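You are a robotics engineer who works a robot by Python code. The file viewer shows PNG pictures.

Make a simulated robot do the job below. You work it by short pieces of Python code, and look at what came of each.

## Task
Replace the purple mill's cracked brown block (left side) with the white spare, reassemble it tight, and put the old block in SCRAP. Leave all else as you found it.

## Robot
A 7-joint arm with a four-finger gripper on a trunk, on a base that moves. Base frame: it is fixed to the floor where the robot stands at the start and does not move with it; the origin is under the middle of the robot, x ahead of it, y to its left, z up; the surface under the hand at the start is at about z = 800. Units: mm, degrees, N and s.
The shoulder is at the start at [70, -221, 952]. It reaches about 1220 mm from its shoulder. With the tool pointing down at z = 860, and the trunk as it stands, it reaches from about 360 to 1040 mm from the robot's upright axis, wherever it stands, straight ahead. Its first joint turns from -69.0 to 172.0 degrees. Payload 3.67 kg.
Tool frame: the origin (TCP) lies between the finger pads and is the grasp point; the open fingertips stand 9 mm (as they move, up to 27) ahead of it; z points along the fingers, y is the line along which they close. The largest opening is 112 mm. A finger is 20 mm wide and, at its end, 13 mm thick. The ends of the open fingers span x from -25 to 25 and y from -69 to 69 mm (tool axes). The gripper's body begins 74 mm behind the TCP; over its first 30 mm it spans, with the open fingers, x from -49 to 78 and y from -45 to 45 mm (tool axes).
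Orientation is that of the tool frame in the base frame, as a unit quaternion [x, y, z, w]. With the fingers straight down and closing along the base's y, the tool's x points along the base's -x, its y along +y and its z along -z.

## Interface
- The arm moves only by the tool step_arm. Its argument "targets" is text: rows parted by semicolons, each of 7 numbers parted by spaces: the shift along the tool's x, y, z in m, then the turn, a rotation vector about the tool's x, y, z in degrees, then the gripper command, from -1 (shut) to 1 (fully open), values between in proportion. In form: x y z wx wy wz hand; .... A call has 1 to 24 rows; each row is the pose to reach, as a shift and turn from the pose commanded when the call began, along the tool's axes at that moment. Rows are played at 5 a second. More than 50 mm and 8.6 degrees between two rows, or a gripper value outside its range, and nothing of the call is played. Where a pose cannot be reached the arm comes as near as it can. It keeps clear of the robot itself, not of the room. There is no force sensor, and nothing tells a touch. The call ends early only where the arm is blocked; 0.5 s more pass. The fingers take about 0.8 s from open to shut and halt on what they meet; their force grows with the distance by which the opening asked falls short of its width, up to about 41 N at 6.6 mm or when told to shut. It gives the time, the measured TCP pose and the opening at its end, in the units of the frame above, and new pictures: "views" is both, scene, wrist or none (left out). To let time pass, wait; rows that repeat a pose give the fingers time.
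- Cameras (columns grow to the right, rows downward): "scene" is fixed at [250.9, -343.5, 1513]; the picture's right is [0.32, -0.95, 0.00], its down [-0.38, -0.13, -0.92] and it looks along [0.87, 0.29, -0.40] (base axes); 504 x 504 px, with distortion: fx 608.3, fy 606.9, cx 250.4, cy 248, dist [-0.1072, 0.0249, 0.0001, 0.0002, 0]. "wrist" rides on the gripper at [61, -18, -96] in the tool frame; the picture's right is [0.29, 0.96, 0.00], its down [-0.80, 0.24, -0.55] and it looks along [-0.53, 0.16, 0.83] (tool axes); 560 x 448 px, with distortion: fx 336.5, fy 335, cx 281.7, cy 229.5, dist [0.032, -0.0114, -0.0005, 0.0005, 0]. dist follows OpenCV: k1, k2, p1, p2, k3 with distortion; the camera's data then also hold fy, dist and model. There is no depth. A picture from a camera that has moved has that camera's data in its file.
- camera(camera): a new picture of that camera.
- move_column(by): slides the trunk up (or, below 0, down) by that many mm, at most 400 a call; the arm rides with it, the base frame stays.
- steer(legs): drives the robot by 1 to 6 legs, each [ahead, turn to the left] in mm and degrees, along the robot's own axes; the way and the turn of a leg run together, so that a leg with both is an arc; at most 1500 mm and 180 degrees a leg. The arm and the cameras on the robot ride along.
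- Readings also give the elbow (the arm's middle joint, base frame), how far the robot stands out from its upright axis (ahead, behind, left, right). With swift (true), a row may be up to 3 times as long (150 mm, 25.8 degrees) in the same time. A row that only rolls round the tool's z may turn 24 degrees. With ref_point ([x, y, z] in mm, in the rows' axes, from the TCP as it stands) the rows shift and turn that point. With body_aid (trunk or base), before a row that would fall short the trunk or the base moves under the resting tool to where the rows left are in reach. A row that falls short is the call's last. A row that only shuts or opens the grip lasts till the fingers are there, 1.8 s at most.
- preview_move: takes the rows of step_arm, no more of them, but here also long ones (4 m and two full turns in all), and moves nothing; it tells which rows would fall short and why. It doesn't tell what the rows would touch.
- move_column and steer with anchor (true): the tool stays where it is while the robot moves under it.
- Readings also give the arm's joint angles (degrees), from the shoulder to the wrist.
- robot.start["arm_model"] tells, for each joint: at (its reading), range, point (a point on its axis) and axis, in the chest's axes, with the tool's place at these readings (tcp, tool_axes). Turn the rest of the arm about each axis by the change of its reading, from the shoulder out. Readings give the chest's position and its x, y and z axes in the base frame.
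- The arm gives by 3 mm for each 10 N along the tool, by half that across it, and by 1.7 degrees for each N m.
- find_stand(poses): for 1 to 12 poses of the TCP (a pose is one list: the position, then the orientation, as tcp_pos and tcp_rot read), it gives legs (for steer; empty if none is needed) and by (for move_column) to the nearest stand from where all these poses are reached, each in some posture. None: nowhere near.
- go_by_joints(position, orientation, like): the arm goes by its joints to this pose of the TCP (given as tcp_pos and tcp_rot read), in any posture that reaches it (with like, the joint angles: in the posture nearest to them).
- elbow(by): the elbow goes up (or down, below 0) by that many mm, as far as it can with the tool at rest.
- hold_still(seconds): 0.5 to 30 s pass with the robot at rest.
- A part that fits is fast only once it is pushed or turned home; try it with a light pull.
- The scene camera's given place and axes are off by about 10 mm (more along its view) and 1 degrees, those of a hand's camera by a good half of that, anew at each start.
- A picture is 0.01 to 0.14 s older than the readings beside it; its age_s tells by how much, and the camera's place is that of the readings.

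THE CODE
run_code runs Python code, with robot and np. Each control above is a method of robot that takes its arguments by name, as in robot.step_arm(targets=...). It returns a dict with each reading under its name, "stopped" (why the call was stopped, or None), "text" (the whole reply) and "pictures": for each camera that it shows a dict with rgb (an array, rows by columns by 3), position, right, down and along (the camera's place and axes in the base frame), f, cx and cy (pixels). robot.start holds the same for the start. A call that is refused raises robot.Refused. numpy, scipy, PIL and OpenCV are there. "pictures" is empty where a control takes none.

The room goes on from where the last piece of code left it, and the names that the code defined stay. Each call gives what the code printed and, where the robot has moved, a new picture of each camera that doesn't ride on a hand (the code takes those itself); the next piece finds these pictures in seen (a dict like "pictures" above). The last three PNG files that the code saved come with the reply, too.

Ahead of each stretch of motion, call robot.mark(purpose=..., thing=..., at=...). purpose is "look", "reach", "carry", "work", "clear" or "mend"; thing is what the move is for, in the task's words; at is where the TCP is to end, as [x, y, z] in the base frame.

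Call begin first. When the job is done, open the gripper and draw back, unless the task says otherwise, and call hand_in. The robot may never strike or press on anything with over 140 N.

Request:
begin()

```text
The code runs in /workdir/runs/start0.
time: 0.0
tcp_pos: [678.1, -562.1, 924.9]
tcp_rot: [0.0, 1.0, 0.0, 0.0]
gripper_width: 112.2
joint angles: [155.6, 15.8, -24.0, 96.1, -4.0, -55.3, -26.0]
elbow: [304.8, -374.4, 1386.4]
trunk travel left (down, up): [-400.0, 440.0]
robot x, y, heading: [1.0, -0.4, -0.0]
stands out: [745.0, 280.0, 300.0, 641.0]
chest position: [-0.3, -0.7, 952.1]
chest axes: [[1.0, 0.0, -0.0002], [0.0, 1.0, 0.0005], [0.0002, -0.0005, 1.0]]
at 0 s; pictures: scene
```

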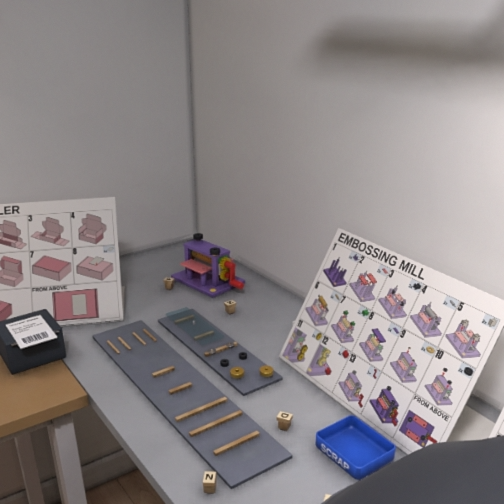

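```python
from PIL import Image
import cv2, pickle
s=robot.start
for k,v in s.items():
    if k not in('pictures','text'): print(k,v)
print(s['text'])
def save(p,name,scale=1,crop=None):
    im=Image.fromarray(np.asarray(p['rgb']).astype('uint8'))
    if crop: im=im.crop(crop)
    if scale!=1: im=im.resize((int(im.width*scale),int(im.height*scale)),Image.LANCZOS)
    im.save(name)
r=robot.camera(camera='wrist'); w0=r['pictures']['wrist']
print({k:v for k,v in w0.items() if k!='rgb'})
r=robot.camera(camera='scene'); s0=r['pictures']['scene']
print({k:v for k,v in s0.items() if k!='rgb'})
save(w0,'w.png',2)
save(s0,'s1.png',4,(270,220,504,470))
save(s0,'s2.png',5,(140,220,300,410))
```

```text
stopped None
time 0.0
tcp_pos [678.1, -562.1, 924.9]
tcp_rot [0.0, 1.0, 0.0, 0.0]
gripper_width 112.2
joint angles [155.6, 15.8, -24.0, 96.1, -4.0, -55.3, -26.0]
elbow [304.8, -374.4, 1386.4]
trunk travel left (down, up) [-400.0, 440.0]
robot x, y, heading [1.0, -0.4, -0.0]
stands out [745.0, 280.0, 300.0, 641.0]
chest position [-0.3, -0.7, 952.1]
chest axes [[1.0, 0.0, -0.0002], [0.0, 1.0, 0.0005], [0.0002, -0.0005, 1.0]]
arm_model {'at': [155.55, 15.77, -24.04, 96.08, -4.01, -55.33, -26.04], 'range': [[-66.0, 170.0], [-23.0, 147.0], [-147.0, 147.0], [2.0, 144.0], [-164.0, 164.0], [-115.0, 115.0], [-172.0, 172.0]], 'point': [[69.8, -135.7, 0.2], [69.8, -221.0, 0.2], [131.9, -263.3, 136.9], [305.6, -376.5, 438.4], [436.6, -443.3, 381.1], [677.8, -561.2, 195.5], [677.8, -561.3, 140.5]], 'axis': [[0.0, -1.0, 0.0005], [0.9104, -0.0002, -0.4137], [0.3981, -0.2714, 0.8763], [0.4735, 0.8789, 0.0571], [0.7391, -0.3613, -0.5685], [-0.4389, -0.8985, 0.0004], [0.0002, -0.0005, -1.0]], 'slides': [False, False, False, False, False, False, False], 'tcp': [677.9, -561.4, -26.0], 'tool_axes': [[-1.0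, 0.0, -0.0002], [0.0, 1.0, -0.0005], [0.0002, -0.0005, -1.0]]}
time: 0.0
tcp_pos: [678.1, -562.1, 924.9]
tcp_rot: [0.0, 1.0, 0.0, 0.0]
gripper_width: 112.2
joint angles: [155.6, 15.8, -24.0, 96.1, -4.0, -55.3, -26.0]
elbow: [304.8, -374.4, 1386.4]
trunk travel left (down, up): [-400.0, 440.0]
robot x, y, heading: [1.0, -0.4, -0.0]
stands out: [745.0, 280.0, 300.0, 641.0]
chest position: [-0.3, -0.7, 952.1]
chest axes: [[1.0, 0.0, -0.0002], [0.0, 1.0, 0.0005], [0.0002, -0.0005, 1.0]]
{'position': array([ 616.9, -579.9, 1020.5]), 'right': array([-0.2884,  0.9575, -0.0015]), 'down': array([0.7959, 0.2406, 0.5556]), 'along': array([ 0.5324,  0.1591, -0.8314]), 'f': 336.5, 'cx': 281.7, 'cy': 229.5, 'fy': 335.0, 'dist': array([ 0.032 , -0.0114, -0.0005,  0.0005,  0.    ]), 'model': 'radial', 'age_s': 0.024}
{'position': array([ 250.9, -343.5, 1513. ]), 'right': array([ 0.3151, -0.949 ,  0.    ]), 'down': array([-0.3802, -0.1262, -0.9163]), 'along': array([ 0.8696,  0.2887, -0.4006]), 'f': 608.3, 'cx': 250.4, 'cy': 248.0, 'fy': 606.9, 'dist': array([-1.072e-01,  2.490e-02,  1.000e-04,  2.000e-04,  0.000e+00]), 'model': 'radial', 'age_s': 0.031}
at 0 s; pictures: w.png, s1.png, s2.png
```

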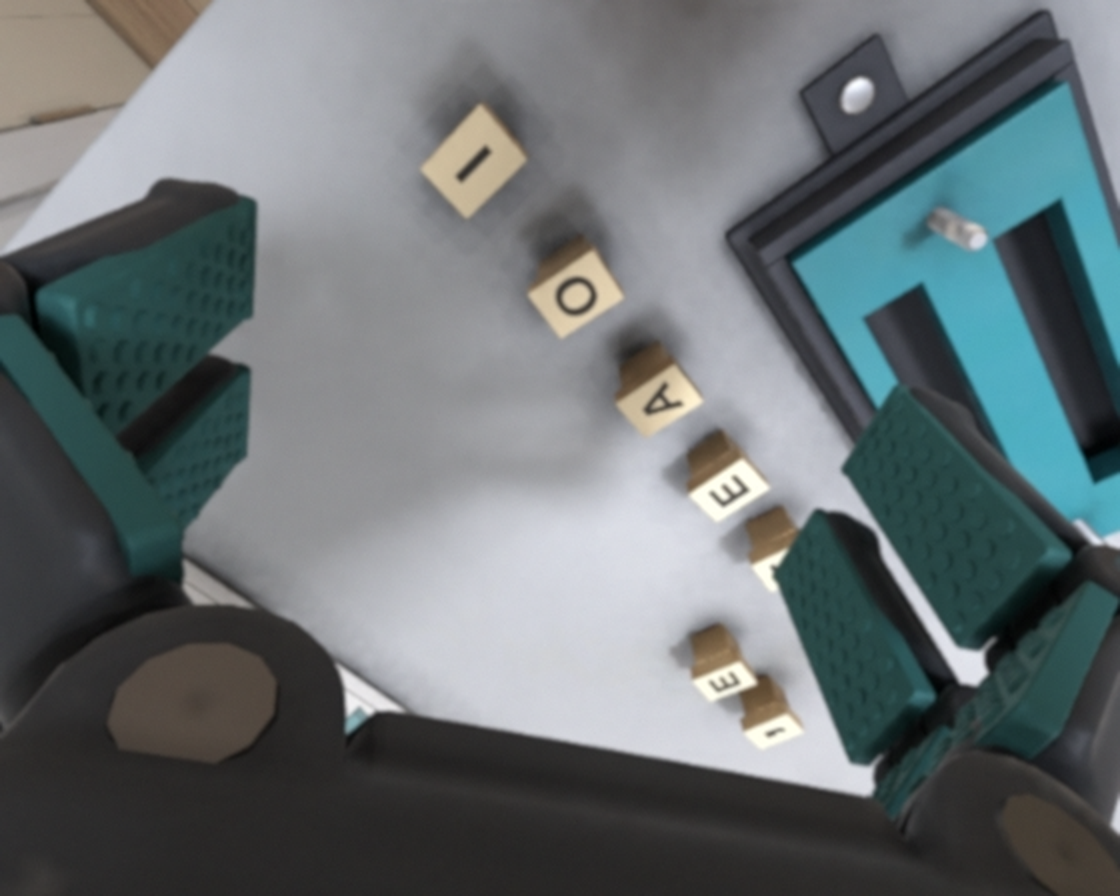

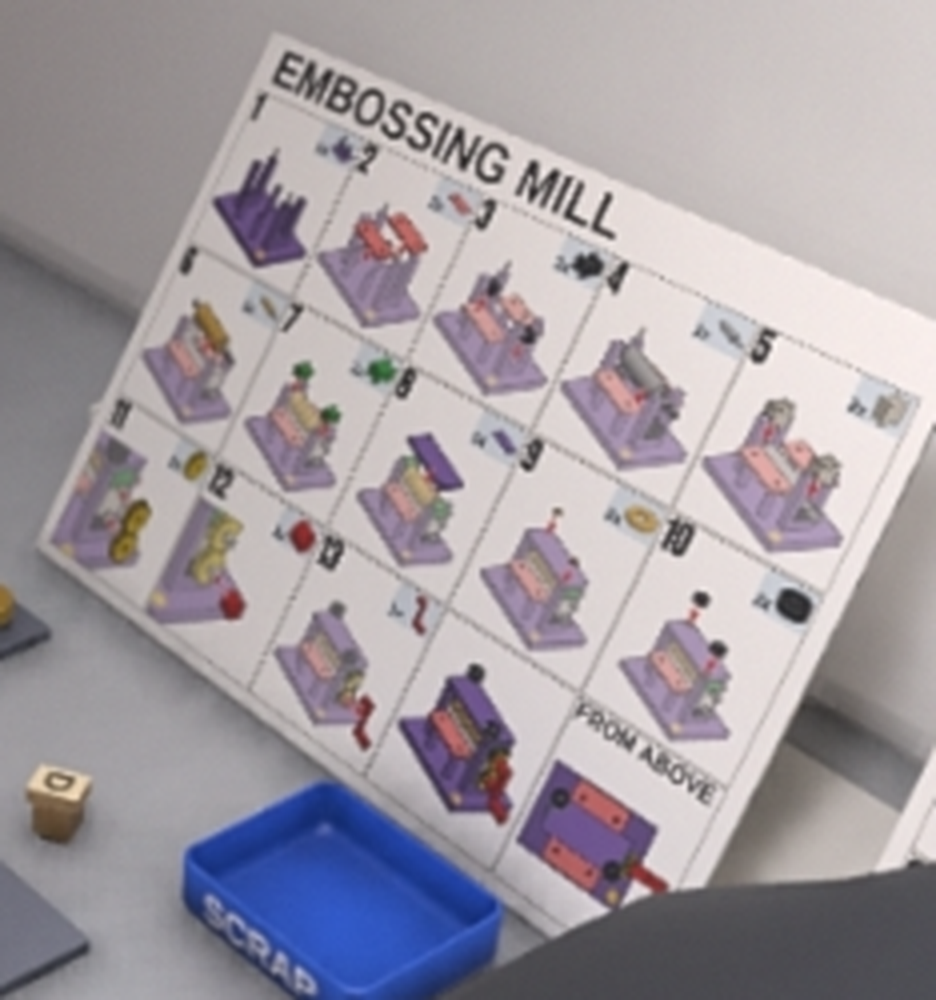

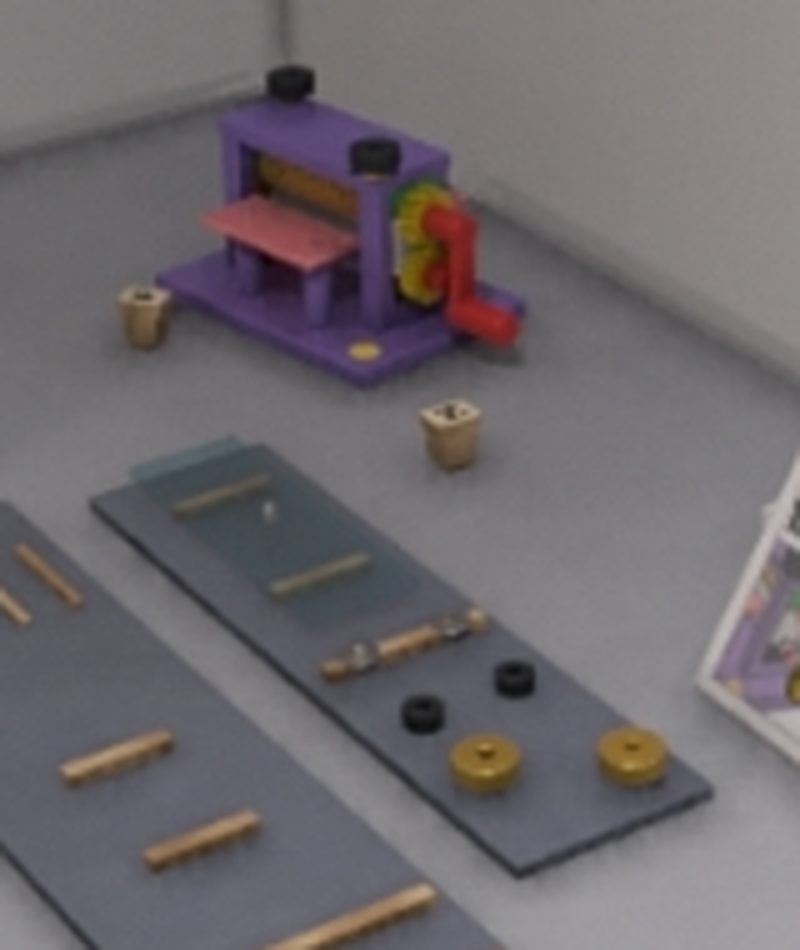

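```python
from scipy.spatial.transform import Rotation as Rot
def K(p): return np.array([[p['f'],0,p['cx']],[0,p['fy'],p['cy']],[0,0,1.]])
def Rc(p): return np.array([p['right'],p['down'],p['along']]).T
def ray(p,u,v):
    n=cv2.undistortPoints(np.array([[[u,v]]],float),K(p),np.array(p['dist'],float))[0,0]
    d=Rc(p)@np.array([n[0],n[1],1]); return np.array(p['position'],float),d/np.linalg.norm(d)
def onz(p,u,v,z=800):
    o,d=ray(p,u,v); return o+d*(z-o[2])/d[2]
def proj(p,X):
    X=np.atleast_2d(np.array(X,float)); c=(X-p['position'])@Rc(p)
    uv,_=cv2.projectPoints(c,np.zeros(3),np.zeros(3),K(p),np.array(p['dist'],float)); return uv[:,0]
def tri(obs):
    A=np.zeros((3,3));b=np.zeros(3)
    for p,u,v in obs:
        o,d=ray(p,u,v);M=np.eye(3)-np.outer(d,d);A+=M;b+=M@o
    X=np.linalg.solve(A,b)
    return X,[np.round(proj(p,X)[0]-[u,v],1) for p,u,v in obs]
np.set_printoptions(precision=1,suppress=True,linewidth=150)
for n,uv in dict(mill_near=(213.5,297),mill_left=(171.5,277),mill_right=(245,283),trayA1=(158,320),trayA2=(193,309),trayA3=(282,378),trayA4=(244,394),trayB1=(93,337),trayB2=(142,320),trayB3=(291,457),trayB4=(231,487),scrap=(355,455),sheetL=(279,359),sheetR=(410,455),tabledge1=(70,378),tabledge2=(160,500),corner=(196,237),wood=(88,398),wood2=(0,428),sheet2R=(124,323),sheet2L=(0,330),Z=(209,490),D=(284,428),wallb=(300,300)).items():
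    print(n,onz(s0,*uv))
save(s0,'s1.png',2)
```

```text
mill_near [1482.2  161.4  800. ]
mill_left [1551.   307.8  800. ]
mill_right [1579.3  112.2  800. ]
trayA1 [1336.7  241.7  800. ]
trayA2 [1410.4  185.6  800. ]
trayA3 [1209.9  -90.7  800. ]
trayA4 [1137.8  -36.2  800. ]
trayB1 [1222.8  345.2  800. ]
trayB2 [1324.7  276.9  800. ]
trayB3 [1001.5 -164.8  800. ]
trayB4 [907.8 -93.6 800. ]
scrap [1038.3 -264.8  800. ]
sheetL [1272.1  -66.8  800. ]
sheetR [1065.3 -352.5  800. ]
tabledge1 [1073.8  306.6  800. ]
tabledge2 [847.8  -0.8 800. ]
corner [1826.1  354.6  800. ]
wood [1030.2  238.   800. ]
wood2 [901.3 340.1 800. ]
sheet2R [1299.1  309.8  800. ]
sheet2L [1177.5  563.1  800. ]
Z [891.  -63.6 800. ]
D [1067.7 -134.4  800. ]
wallb [1534.5  -45.4  800. ]
at 0 s; pictures: s1.png
```

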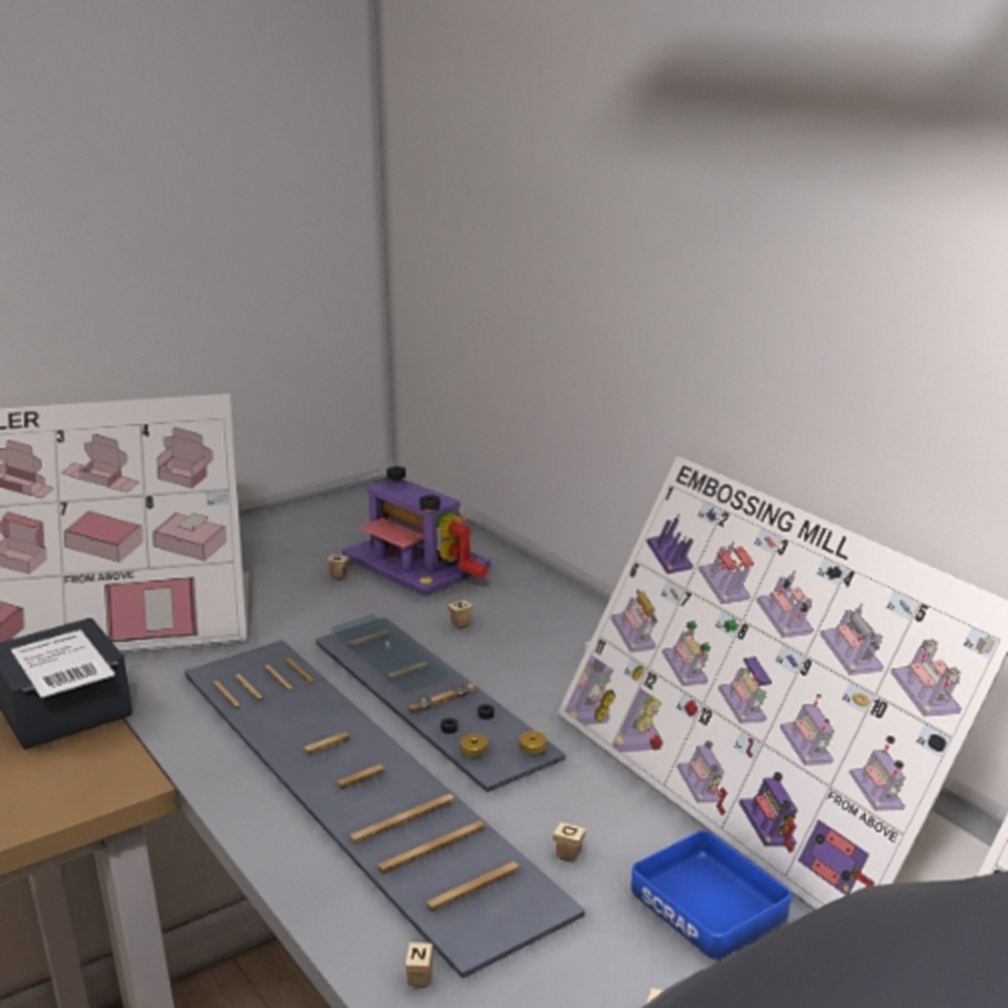

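```python
from scipy.spatial.transform import Slerp
from scipy.optimize import least_squares
import time as _t
G=dict(p=np.array(s['tcp_pos'],float),R=Rot.from_quat(s['tcp_rot']),g=1.0,last=s)
PICS={}
DOWN=Rot.from_quat([0,1,0,0])
def ori(yaw,tilt=0,roll=0):
    # yaw: direction the wrist cam side looks to; tilt>0: fingers lean forward along yaw
    return Rot.from_euler('z',yaw,degrees=True)*Rot.from_euler('y',-tilt,degrees=True)*Rot.from_euler('x',roll,degrees=True)*DOWN
def gw(w): return float(np.clip(w/56.-1,-1,1))
def plan(wps,step=40,astep=7.5,blend=0.0,ease=True,minrows=1):
    # wps: list of (pos,R or None,grip or None); returns list of (p,R,g)
    P=[G['p']];Rs=[G['R']];gs=[G['g']]
    for w in wps:
        P.append(np.array(w[0],float) if w[0] is not None else P[-1]);Rs.append(w[1] if len(w)>1 and w[1] is not None else Rs[-1]);gs.append(w[2] if len(w)>2 and w[2] is not None else gs[-1])
    P=np.array(P);c=[0]
    for i in range(1,len(P)):
        dr=(Rs[i-1].inv()*Rs[i]).as_rotvec(degrees=True)
        c.append(c[-1]+max(np.linalg.norm(P[i]-P[i-1])/step,np.linalg.norm(dr)/astep,1e-3))
    c=np.array(c);T=c[-1]
    sl=Slerp(c,Rot.concatenate(Rs))
    if ease and T>1.5:
        n=max(int(np.ceil(T+1.0)),minrows); v=np.ones(n); v[0]=.55; v[-1]=.45
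    else:
        n=max(int(np.ceil(T-1e-6)),minrows); v=np.ones(n)
    ts=np.clip(np.cumsum(v)/v.sum()*T,0,T)
    out=[]
    for t in ts:
        b=min(blend,t,T-t)
        tt=np.linspace(t-b,t+b,9)
        p=np.array([np.interp(tt,c,P[:,k]).mean() for k in range(3)])
        out.append((p,sl(t),float(np.interp(t,c,gs))))
    return out
def rows(seq):
    Ri=G['R'].inv();o=[]
    for p,R,g in seq:
        d=Ri.apply(p-G['p'])/1000;w=(Ri*R).as_rotvec(degrees=True)
        o.append('%.5f %.5f %.5f %.3f %.3f %.3f %.4f'%(*d,*w,g))
    return '; '.join(o)
def show(r):
    print('t',r['time'],'tcp',r['tcp_pos'],'cmd',G['p'],'dR',(G['R'].inv()*Rot.from_quat(r['tcp_rot'])).as_rotvec(degrees=True),'w',r['gripper_width'],'stop',r['stopped'])
    print('   q',r.get('joint angles'),'elb',r.get('elbow'))
def play(seq,views='none',quiet=False,**kw):
    r=None
    for i in range(0,len(seq),24):
        ch=seq[i:i+24]
        r=robot.step_arm(targets=rows(ch),views=views if i+24>=len(seq) else 'none',**kw)
        G['p'],G['R'],G['g']=ch[-1];G['last']=r
        if r['stopped']:
            print('STOPPED',r['text']);break
    if not quiet: show(r)
    return r
def go(wps,views='none',**kw): return play(plan(wps,**kw),views)
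def prev(wps,**kw):
    seq=plan(wps,**kw);print(len(seq),'rows');print(robot.preview_move(targets=rows(seq[:24]))['text'])
def sync(r=None):
    r=r or G['last'];G['last']=r;G['p']=np.array(r['tcp_pos'],float);G['R']=Rot.from_quat(r['tcp_rot'])
def snap(name,cam='wrist',scale=2,fn=None):
    r=robot.camera(camera=cam);p=dict(r['pictures'][cam]);L=G['last']
    p['tcp']=np.array(r.get('tcp_pos',L['tcp_pos']),float);p['rot']=np.array(r.get('tcp_rot',L['tcp_rot']),float);p['w']=r.get('gripper_width',L['gripper_width']);p['cmd']=(G['p'].copy(),G['R'].as_quat());p['cam']=cam
    PICS[name]=p
    if scale: save(p,fn or name+'.png',scale)
    return p
nv=np.array([np.cos(np.radians(-36)),np.sin(np.radians(-36)),0]);uv_=np.array([-nv[1],nv[0],0]);Z=np.array([0,0,1.])
bl=onz(s0,279,359)
f=least_squares(lambda x:proj(s0,bl+x[0]*nv+x[1]*Z)[0]-[339,229],[80,250]);print(f.x,bl+f.x[0]*nv+f.x[1]*Z)
bl2=onz(s0,124,323)
f=least_squares(lambda x:proj(s0,bl2+x[0]*uv_+x[1]*Z)[0]-[115,197],[80,250]);print(f.x,f.cost,bl2+f.x[0]*uv_+f.x[1]*Z)
prev([((690,-540,1000),ori(-3,3)),((800,-250,1150),ori(-25,25))],blend=1)
```

```text
[148.2 255.6] [1391.9 -153.9 1055.6]
[-17.1 309.4] 6.462348535570529e-26 [1289.   296.  1109.4]
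12 rows
every row is in reach
at 0 s; pictures: scene
```

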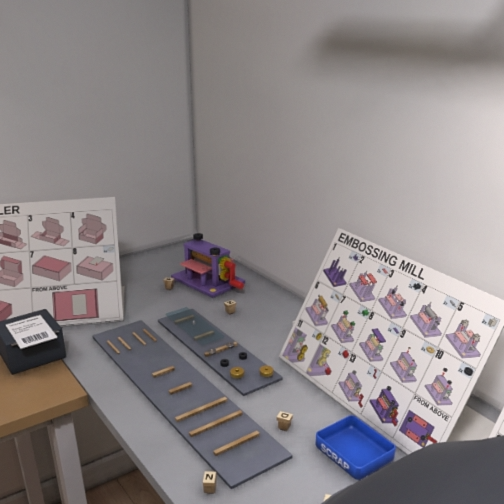

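```python
robot.mark(purpose='look',thing='the white spare and the mill\'s instruction sheet',at=[860,-230,1130])
r=go([((695,-530,1000),ori(-3,3)),((860,-230,1130),ori(-30,28))],blend=1)
p=snap('a1');print(r['text'])
```

```text
t 6.0 tcp [860.0, -230.0, 1131.6] cmd [ 860. -230. 1130.] dR [0.  0.2 0.1] w 112.2 stop None
   q [146.0, 26.1, 43.2, 83.4, -66.4, -74.6, 68.7] elb [359.1, -425.1, 1332.4]
time: 6.0
tcp_pos: [860.0, -230.0, 1131.6]
tcp_rot: [0.252, 0.938, -0.062, 0.232]
gripper_width: 112.2
joint angles: [146.0, 26.1, 43.2, 83.4, -66.4, -74.6, 68.7]
elbow: [359.1, -425.1, 1332.4]
joints allow a turn about the tool's z of: [140.0, -240.0]
trunk travel left (down, up): [-400.0, 440.0]
robot x, y, heading: [1.0, -0.4, -0.0]
stands out: [917.0, 280.0, 300.0, 527.0]
chest position: [-0.5, -0.6, 952.6]
chest axes: [[1.0, -0.0001, 0.0], [0.0001, 1.0, 0.0004], [0.0, -0.0004, 1.0]]
at 6 s; pictures: scene, a1.png
```

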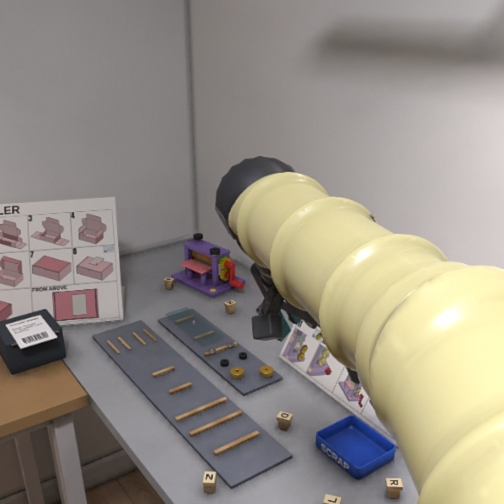

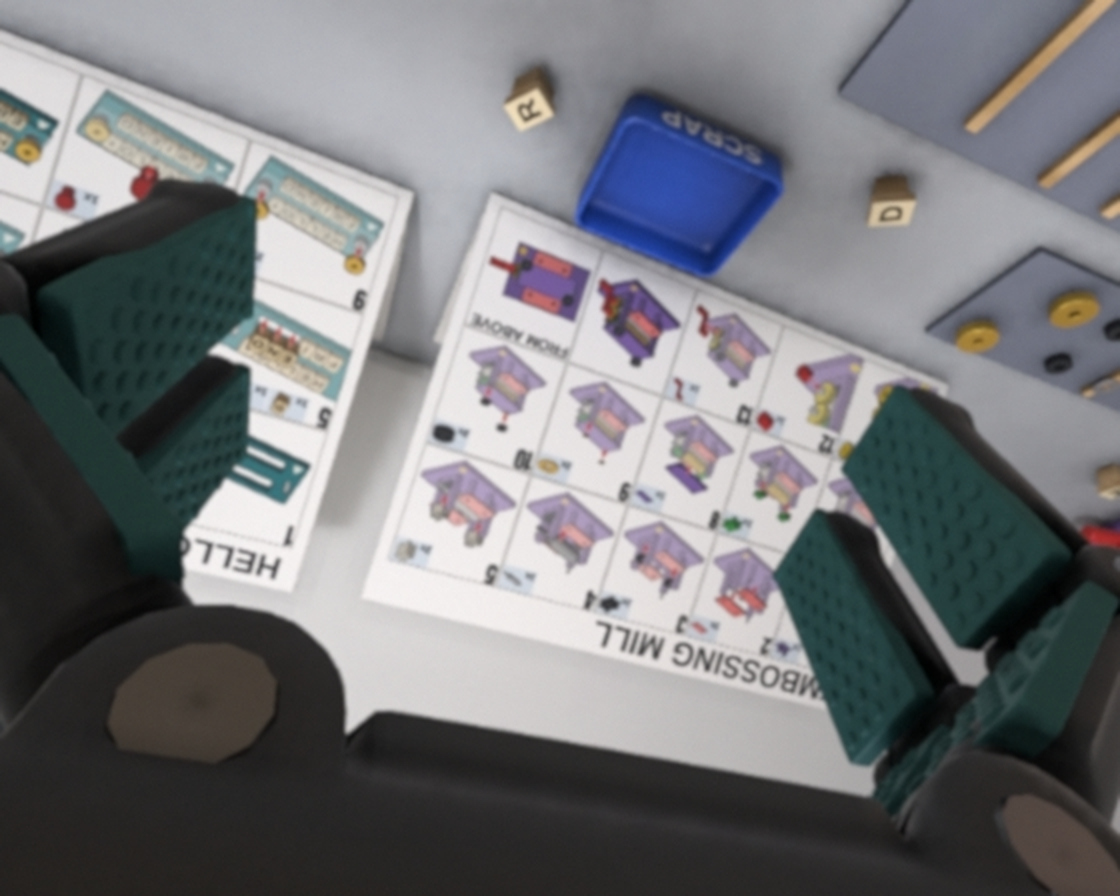

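```python
a1=PICS['a1']
print(tri([(s0,284.5,416),(a1,892/2,212/2)]))
print(tri([(s0,279,359),(a1,948/2,386/2)]))
print(tri([(s0,291,457),(a1,841/2,91/2)]))
print(tri([(s0,266,370),(a1,977/2,338/2)]))
def pose(p,R): return [float(x) for x in p]+[float(x) for x in R.as_quat()]
for ps in ([pose((1560,200,900),ori(-25))],[pose((1590,260,900),ori(-25)),pose((1590,260,980),ori(65)),pose((1038,-265,860),ori(-25))],[pose((1650,260,980),ori(-25,-20)),pose((1038,-265,860),ori(-25))]):
    print(robot.find_stand(poses=ps)['text'])
save(seen['scene'],'s1.png',4,(0,280,200,504))
```

```text
(array([1132.7, -114.6,  771. ]), [array([-1.8,  0.1]), array([-2.5,  1. ])])
(array([2326.2,  225.7,   64.4]), [array([-1.5, -0.3]), array([-1.5,  0. ])])
(array([1042.5, -152.9,  760.1]), [array([-1.2,  0.1]), array([-1.7,  1. ])])
(array([1330.7,  -16. ,  725.4]), [array([-2.4, -1.1]), array([-3.6, -0.5])])
legs: [[0.0, 18.4], [711.5, 0.0], [0.0, -3.4]]
by: 0.0
legs: [[0.0, 18.4], [711.5, 0.0], [0.0, 11.6]]
by: 0.0
legs: [[0.0, 18.4], [711.5, 0.0], [0.0, 41.6]]
by: 100.0
at 6 s; pictures: scene, s1.png
```

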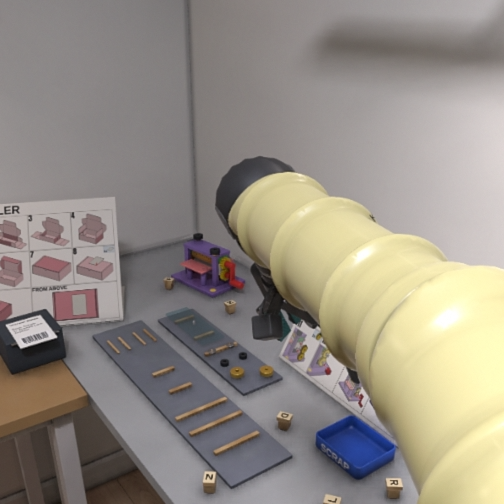

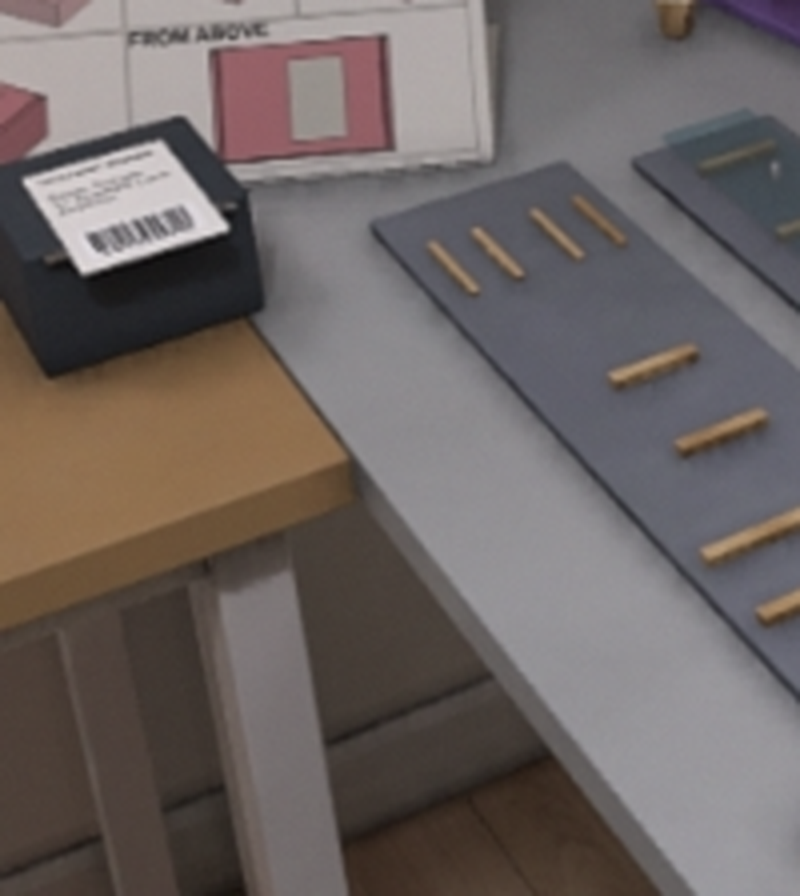

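```python
def un(X): return np.array([X@uv_,X@nv,X[2]])
for a,b,z in [((291,457),(841/2,91/2),804),((282,378),(926/2,329/2),804),((244,394),(1043/2,247/2),804),((279,359),(948/2,386/2),800),((284.5,416),(892/2,212/2),825),((394,483),(530/2,110/2),825)]:
    A=onz(s0,*a,z);B=onz(a1,*b,z);print(A,B,un(A),un(B))
print('w0 edge',un(onz(w0,0,125)),un(onz(w0,106,0)))
print('scrap',[onz(a1,u/2,v/2,830) for u,v in[(636,100),(783,175),(712,275),(578,220)]])
```

```text
[ 997.2 -165.8  804. ] [1013.2 -155.6  804. ] [452.  904.3 804. ] [469.7 911.2 804. ]
[1204.6  -92.1  804. ] [1221.5  -78.9  804. ] [ 633.5 1028.6  804. ] [ 654.1 1034.5  804. ]
[1132.9  -38.   804. ] [1146.7  -22.9  804. ] [635.2 938.8 804. ] [655.5 941.2 804. ]
[1272.1  -66.8  800. ] [1304.2  -48.   800. ] [ 693.7 1068.4  800. ] [ 727.7 1083.3  800. ]
[1069.8 -134.   825. ] [1084.  -122.4  825. ] [520.4 944.3 825. ] [538.1 948.9 825. ]
[ 967.6 -334.7  825. ] [ 979.4 -325.2  825. ] [298.  979.6 825. ] [312.6 983.5 825. ]
w0 edge [-163.7 1024.8  800. ] [-164.2  914.6  800. ]
scrap [array([ 981.5, -263.3,  830. ]), array([1042.5, -186.2,  830. ]), array([1116.6, -232.5,  830. ]), array([1055.7, -314.9,  830. ])]
at 6 s; pictures: none, as the robot has not moved
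```

```python
AM=s['arm_model'];q0=np.array(AM['at']);AX=np.array(AM['axis']);PT=np.array(AM['point']);RNG=np.array(AM['range'])
def fk(q):
    R=np.eye(3);t=np.zeros(3);pts=[]
    for i in range(7):
        pts.append(R@PT[i]+t)
        Ri=Rot.from_rotvec(AX[i]/np.linalg.norm(AX[i])*np.radians(q[i]-q0[i])).as_matrix()
        t=R@(PT[i]-Ri@PT[i])+t;R=R@Ri
    return R@np.array(AM['tcp'])+t,R@np.array(AM['tool_axes']).T,np.array(pts)
def ik(p,R,st,qs,w=0.02):
    x,y,h,zc=st;Rb=Rot.from_euler('z',h,degrees=True)
    pc=Rb.inv().apply(np.array(p)-[x,y,zc]);Rcx=(Rb.inv()*R)
    def f(q):
        a,b,_=fk(q);return np.r_[a-pc,(Rcx.inv()*Rot.from_matrix(b)).as_rotvec(degrees=True)*3,w*(q-qs)]
    r=least_squares(f,np.clip(qs,RNG[:,0]+.1,RNG[:,1]-.1),bounds=(RNG[:,0],RNG[:,1]))
    return r.x,np.linalg.norm(r.fun[:6]),Rb.apply(fk(r.x)[2][3])+[x,y,zc]
qn=np.array(G['last']['joint angles'])
print(fk(qn)[0]+[0,0,952])
for h in (35,50):
  for zc in (952,1120):
    c=457*uv_+320*nv;st=(c[0],c[1],h,zc);print(st)
    for nm,p,R in [('read',(1160,-200,1000),ori(-36,36)),('nutL',(1600,270,920),ori(-25)),('nutR',(1540,160,920),ori(-25)),('tray',(1250,250,820),ori(-25)),('scrap',(1050,-250,850),ori(-25))]:
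        print('  ',nm,*ik(p,R,st,np.array([130,40,0,80,-20,-60,0.])))
```

```text
[ 859.8 -228.8 1131.4]
(np.float64(527.5032984976434), np.float64(181.62948569575957), 35, 952)
   read [170.   -9.2 -68.5 136.1  35.2 -15.1 -24.5] 0.06446533572648194 [ 767.3  140.7 1460.8]
   nutL [128.   20.6  -3.3  50.1 -10.1 -75.9  44. ] 0.010803404698509291 [1149.4  121.6 1223.2]
   nutR [141.5  23.6 -12.1  70.7 -11.  -66.4  39.9] 0.005970140652552564 [1099.3   49.6 1300.5]
   tray [154.5   5.2 -13.  117.2   1.7 -36.9  44.7] 0.011894430462910506 [ 951.8  142.1 1403.6]
   scrap [170.   10.8 -77.5 133.7  13.2 -34.4 -28.6] 0.02673228251993577 [ 865.2  -13.  1447.5]
(np.float64(527.5032984976434), np.float64(181.62948569575957), 35, 1120)
   read [166.2   9.7 -61.5 143.4  -2.9  14.   14.7] 0.01982958312617598 [ 892.9   21.7 1608.6]
   nutL [120.1  21.5  -3.1  55.9  -8.8 -62.5  43.8] 0.00849859359111956 [1179.2  133.1 1331. ]
   nutR [131.7  25.3 -11.4  75.2  -9.5 -52.6  39.2] 0.006760613827146359 [1147.7   67.1 1404.4]
   tray [138.    7.4 -11.5 117.4   6.5 -20.3  40.5] 0.014010609324305952 [1057.8  192.5 1479. ]
   scrap [170.   31.9 -72.9 135.4   3.6 -11.4 -19.1] 0.04824789668684373 [ 954.9 -160.9 1534.8]
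(np.float64(527.5032984976434), np.float64(181.62948569575957), 50, 952)
   read [170.   -4.4 -90.6 136.1  42.6 -16.  -39.4] 0.077039869368779 [ 796.5  164.5 1465.7]
   nutL [141.1  32.6 -19.3  61.6 -11.5 -70.7  42.9] 0.00642718798546372 [1155.5  134.3 1266.6]
   nutR [153.4  31.1 -32.6  78.1  -9.5 -63.   36.2] 0.005674154966392652 [1103.3   79.9 1327.5]
   tray [159.8  10.4 -31.8 123.4   3.9 -34.1  38.6] 0.011454737758747663 [ 959.4  177.4 1418.3]
   scrap [ 170.    15.9 -101.6  131.8   22.   -36.6  -44.4] 0.03291576071174147 [ 927.2   38.9 1436.4]
(np.float64(527.5032984976434), np.float64(181.62948569575957), 50, 1120)
   read [170.   14.4 -86.  143.4 -26.5  16.5  30.8] 0.03712421949248918 [ 924.6   54.8 1606.9]
   nutL [131.6  35.2 -17.7  66.5  -9.4 -57.1  42. ] 0.006378711737754389 [1194.2  152.5 1372.2]
   nutR [143.   35.5 -30.2  82.3  -7.5 -48.7  34.9] 0.006925885220514502 [1160.3   98.6 1430.9]
   tray [143.6  18.9 -27.  123.6   7.8 -16.1  35. ] 0.013590336446933986 [1085.3  215.9 1492.5]
   scrap [170.   35.5 -97.7 133.4  49.7 -19.  -69.6] 0.08806287537733387 [1037.   -70.  1517.7]
at 6 s; pictures: none, as the robot has not moved
```

```python
robot.mark(purpose='look',thing="the mill's instruction sheet",at=[1165,-195,1000])
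r=robot.steer(legs=[[230,0]]);print(r['text'])
G['p']=G['p']+[230,0,0];G['last']=r;sync(r)
s1=r['pictures']['scene'];PICS['s1']=s1;print(s1['position'],s1['along'])
p=snap('a2')
prev([((1165,-195,1000),ori(-36,38))])
```

```text
time: 8.2
tcp_pos: [1092.2, -228.0, 1130.8]
tcp_rot: [0.25, 0.938, -0.061, 0.233]
gripper_width: 112.2
joint angles: [146.0, 26.2, 43.2, 83.5, -66.4, -74.5, 68.7]
elbow: [591.7, -427.3, 1334.2]
trunk travel left (down, up): [-401.0, 439.0]
robot x, y, heading: [230.4, 5.2, 0.1]
stands out: [917.0, 280.0, 300.0, 527.0]
chest position: [232.7, -0.5, 952.7]
chest axes: [[1.0, 0.0026, 0.0], [-0.0026, 1.0, 0.0003], [0.0, -0.0003, 1.0]]
[ 250.9 -343.5 1513. ] [ 0.9  0.3 -0.4]
5 rows
every row is in reach
at 8 s; pictures: scene, a2.png
```

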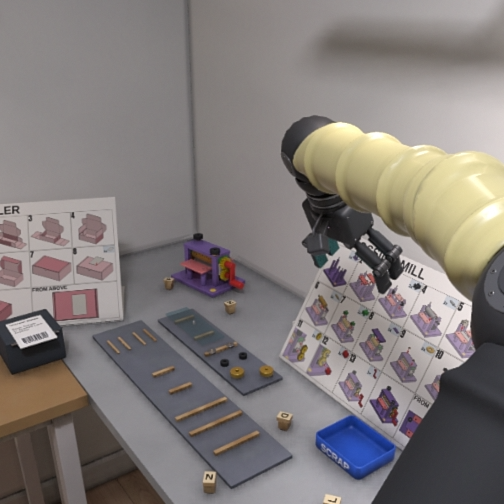

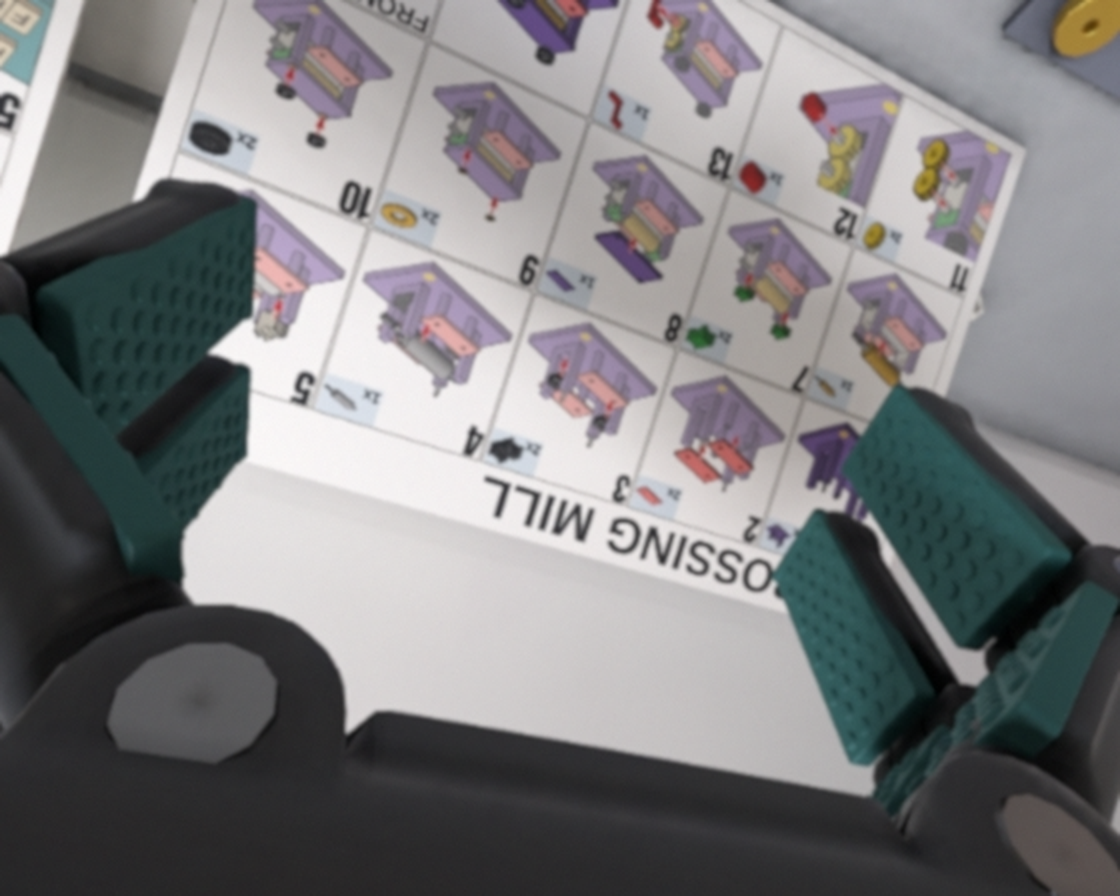

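```python
a2=PICS['a2']
print(tri([(a1,948/2,386/2),(a2,1024/2,148/2)]))
print(tri([(a1,598/2,634/2),(a2,487/2,505/2)]))
def warp(p,O,ex,ey,w,h,res):
    xs=np.arange(0,w,1/res);ys=np.arange(0,h,1/res)
    X=O[None,None]+xs[None,:,None]*ex+ys[:,None,None]*ey
    uv=proj(p,X.reshape(-1,3)).reshape(len(ys),len(xs),2).astype('float32')
    return cv2.remap(np.asarray(p['rgb']).astype('uint8'),uv[...,0],uv[...,1],cv2.INTER_CUBIC)
def sharp(im,s=3,a=1.0):
    return np.clip(im.astype(float)*(1+a)-a*cv2.GaussianBlur(im,(0,0),s),0,255).astype('uint8')
sl_=nv*.5+Z*.866
BL=onz(a2,512,74);print(BL)
Image.fromarray(sharp(warp(a2,BL+300*sl_+10*uv_,-uv_,-sl_,400,300,3.5),4)).save('sh.png')
```

```text
(array([1299.8,  -49.8,  802.9]), [array([-0.4, -0.1]), array([0.6, 0. ])])
(array([1279.3, -328.5, 1045.1]), [array([-0.9,  0.8]), array([ 1.5, -1.3])])
[1302.   -49.4  800. ]
at 8 s; pictures: sh.png
```

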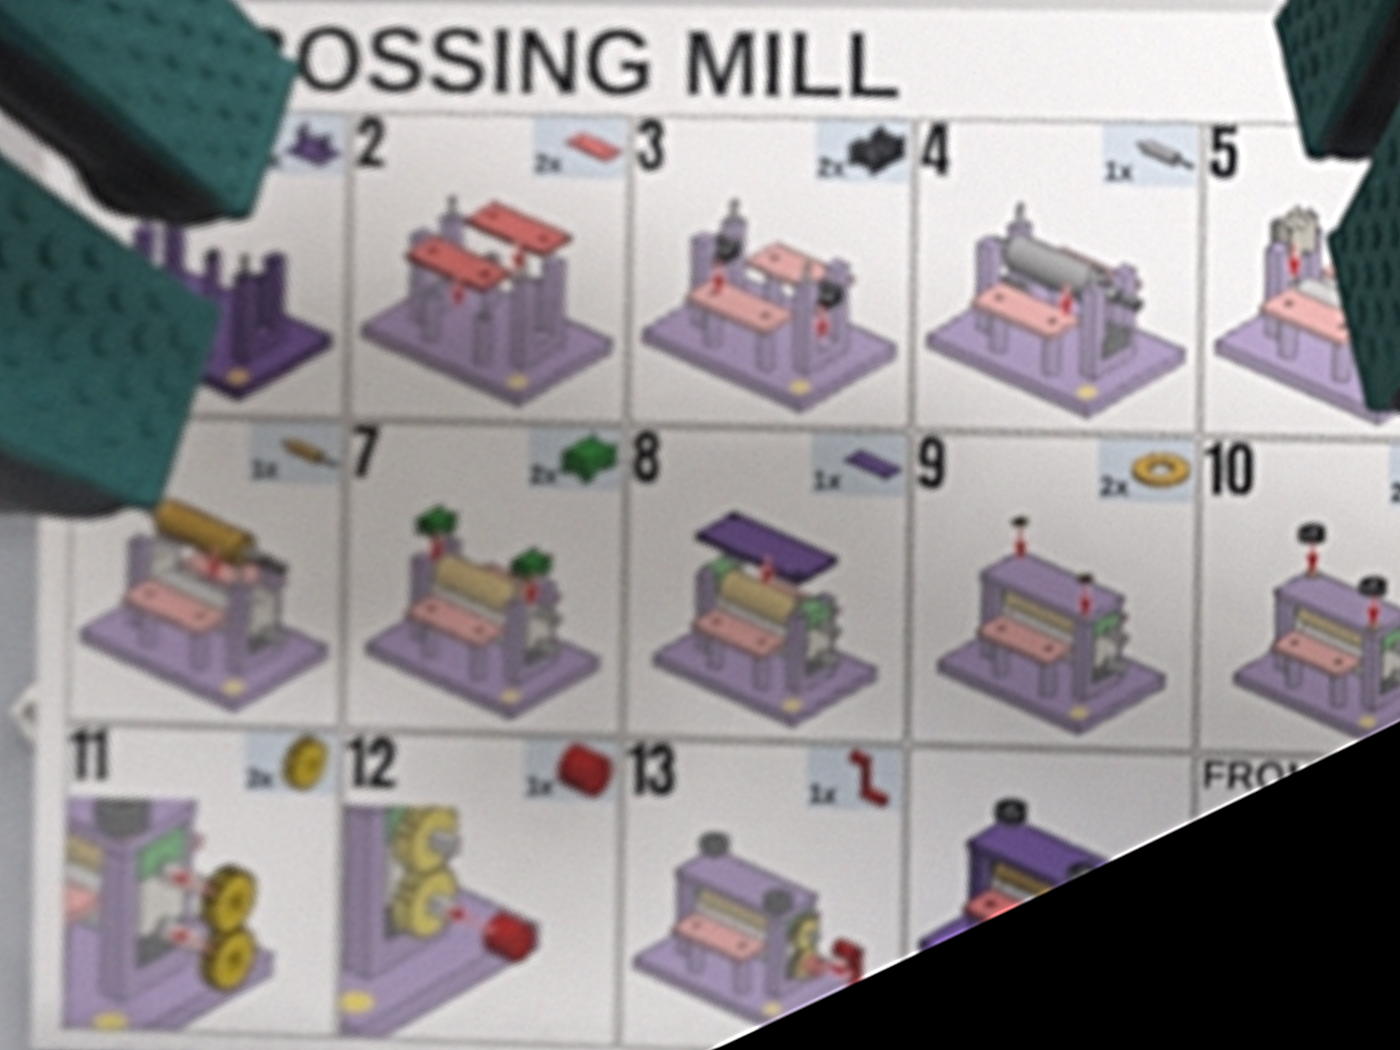

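```python
robot.mark(purpose='reach',thing="the purple mill's nuts",at=[1300,50,1030])
prev([((1300,50,1030),ori(15,32))])
r=go([((1300,50,1030),ori(15,32))])
p=snap('a3')
```

```text
11 rows
every row is in reach
t 10.9 tcp [1300.2, 51.4, 1028.3] cmd [1300.   50. 1030.] dR [0.4 0.2 0.1] w 112.2 stop None
   q [117.5, 3.5, 59.5, 43.9, -62.5, -62.3, 21.5] elb [772.6, -220.6, 1176.7]
at 11 s; pictures: scene, a3.png
```

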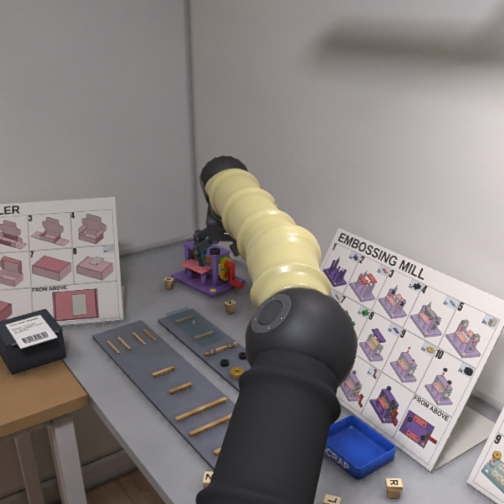

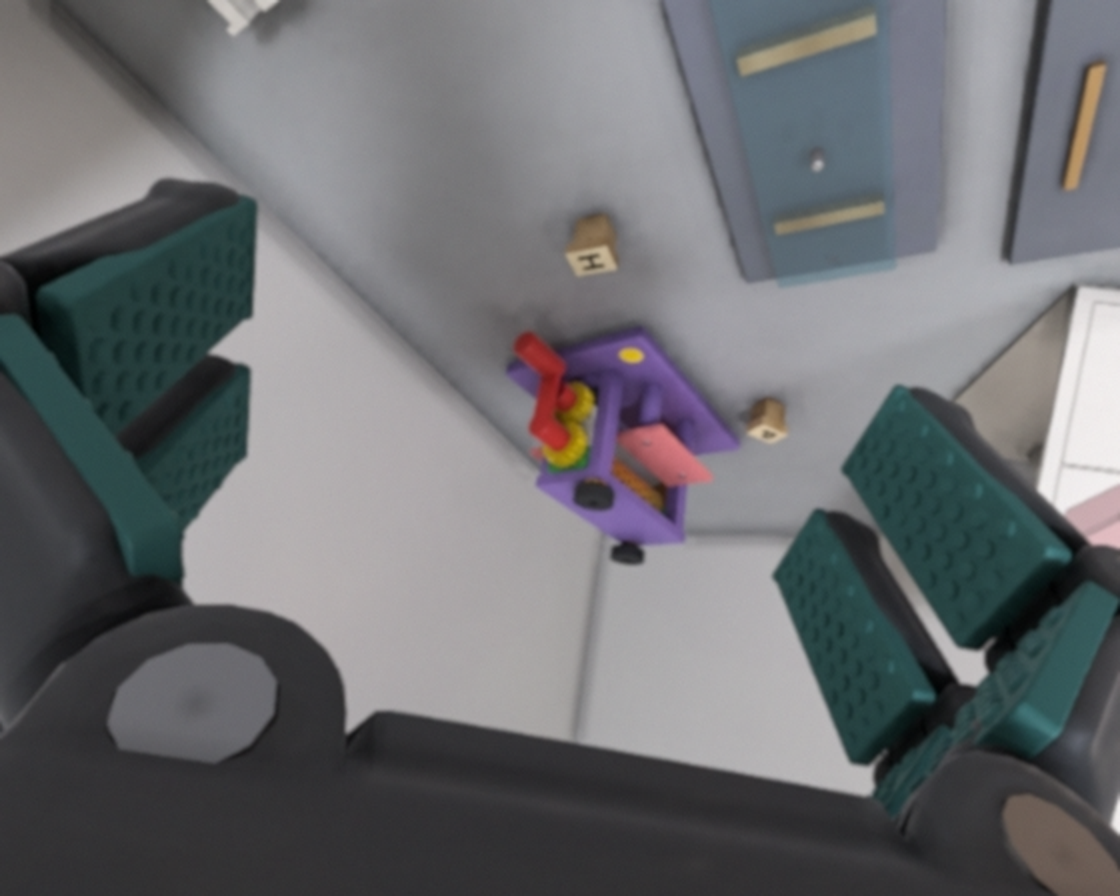

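```python
robot.mark(purpose='reach',thing="the purple mill's nuts",at=[1300,50,1030])
r=robot.steer(legs=[[155,35],[215,0]],anchor=True);print(r['text']);G['last']=r
```

```text
time: 24.1
tcp_pos: [1299.8, 45.7, 1027.5]
tcp_rot: [-0.123, 0.953, 0.036, 0.273]
gripper_width: 112.2
joint angles: [170.7, 90.4, 45.6, 126.0, -95.5, -100.9, 52.1]
elbow: [1060.5, -381.1, 973.2]
trunk travel left (down, up): [-402.0, 438.0]
robot x, y, heading: [552.4, 171.0, 35.1]
stands out: [588.0, 280.0, 300.0, 824.0]
chest position: [553.9, 169.4, 953.6]
chest axes: [[0.8184, 0.5746, 0.0001], [-0.5746, 0.8184, 0.0007], [0.0003, -0.0006, 1.0]]
at 24 s; pictures: scene
```

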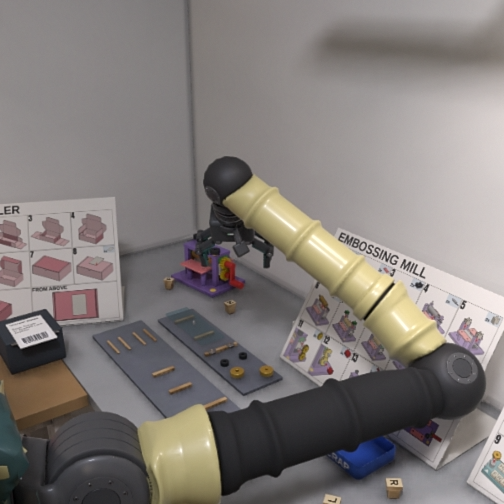

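```python
s2=seen['scene']
A=np.hstack([np.asarray(s1['rgb'])[215:480,270:504],np.asarray(s2['rgb'])[215:480,270:504]])
Image.fromarray(A.astype('uint8')).resize((A.shape[1]*3,A.shape[0]*3),Image.LANCZOS).save('cmp.png')
robot.mark(purpose='reach',thing="the purple mill's nuts",at=[1300,46,1178])
r=robot.move_column(by=150);print(r['text']);sync(r)
p=snap('a4')
```

```text
time: 26.5
tcp_pos: [1300.9, 45.4, 1176.4]
tcp_rot: [-0.123, 0.953, 0.036, 0.273]
gripper_width: 112.2
joint angles: [169.3, 90.4, 46.9, 126.1, -95.6, -100.8, 52.1]
elbow: [1062.0, -379.9, 1119.9]
trunk travel left (down, up): [-552.0, 288.0]
robot x, y, heading: [552.3, 171.0, 35.1]
stands out: [589.0, 280.0, 300.0, 825.0]
chest position: [553.5, 169.9, 1103.2]
chest axes: [[0.8185, 0.5746, -0.0003], [-0.5746, 0.8185, 0.001], [0.0008, -0.0007, 1.0]]
at 26 s; pictures: scene, cmp.png, a4.png
```

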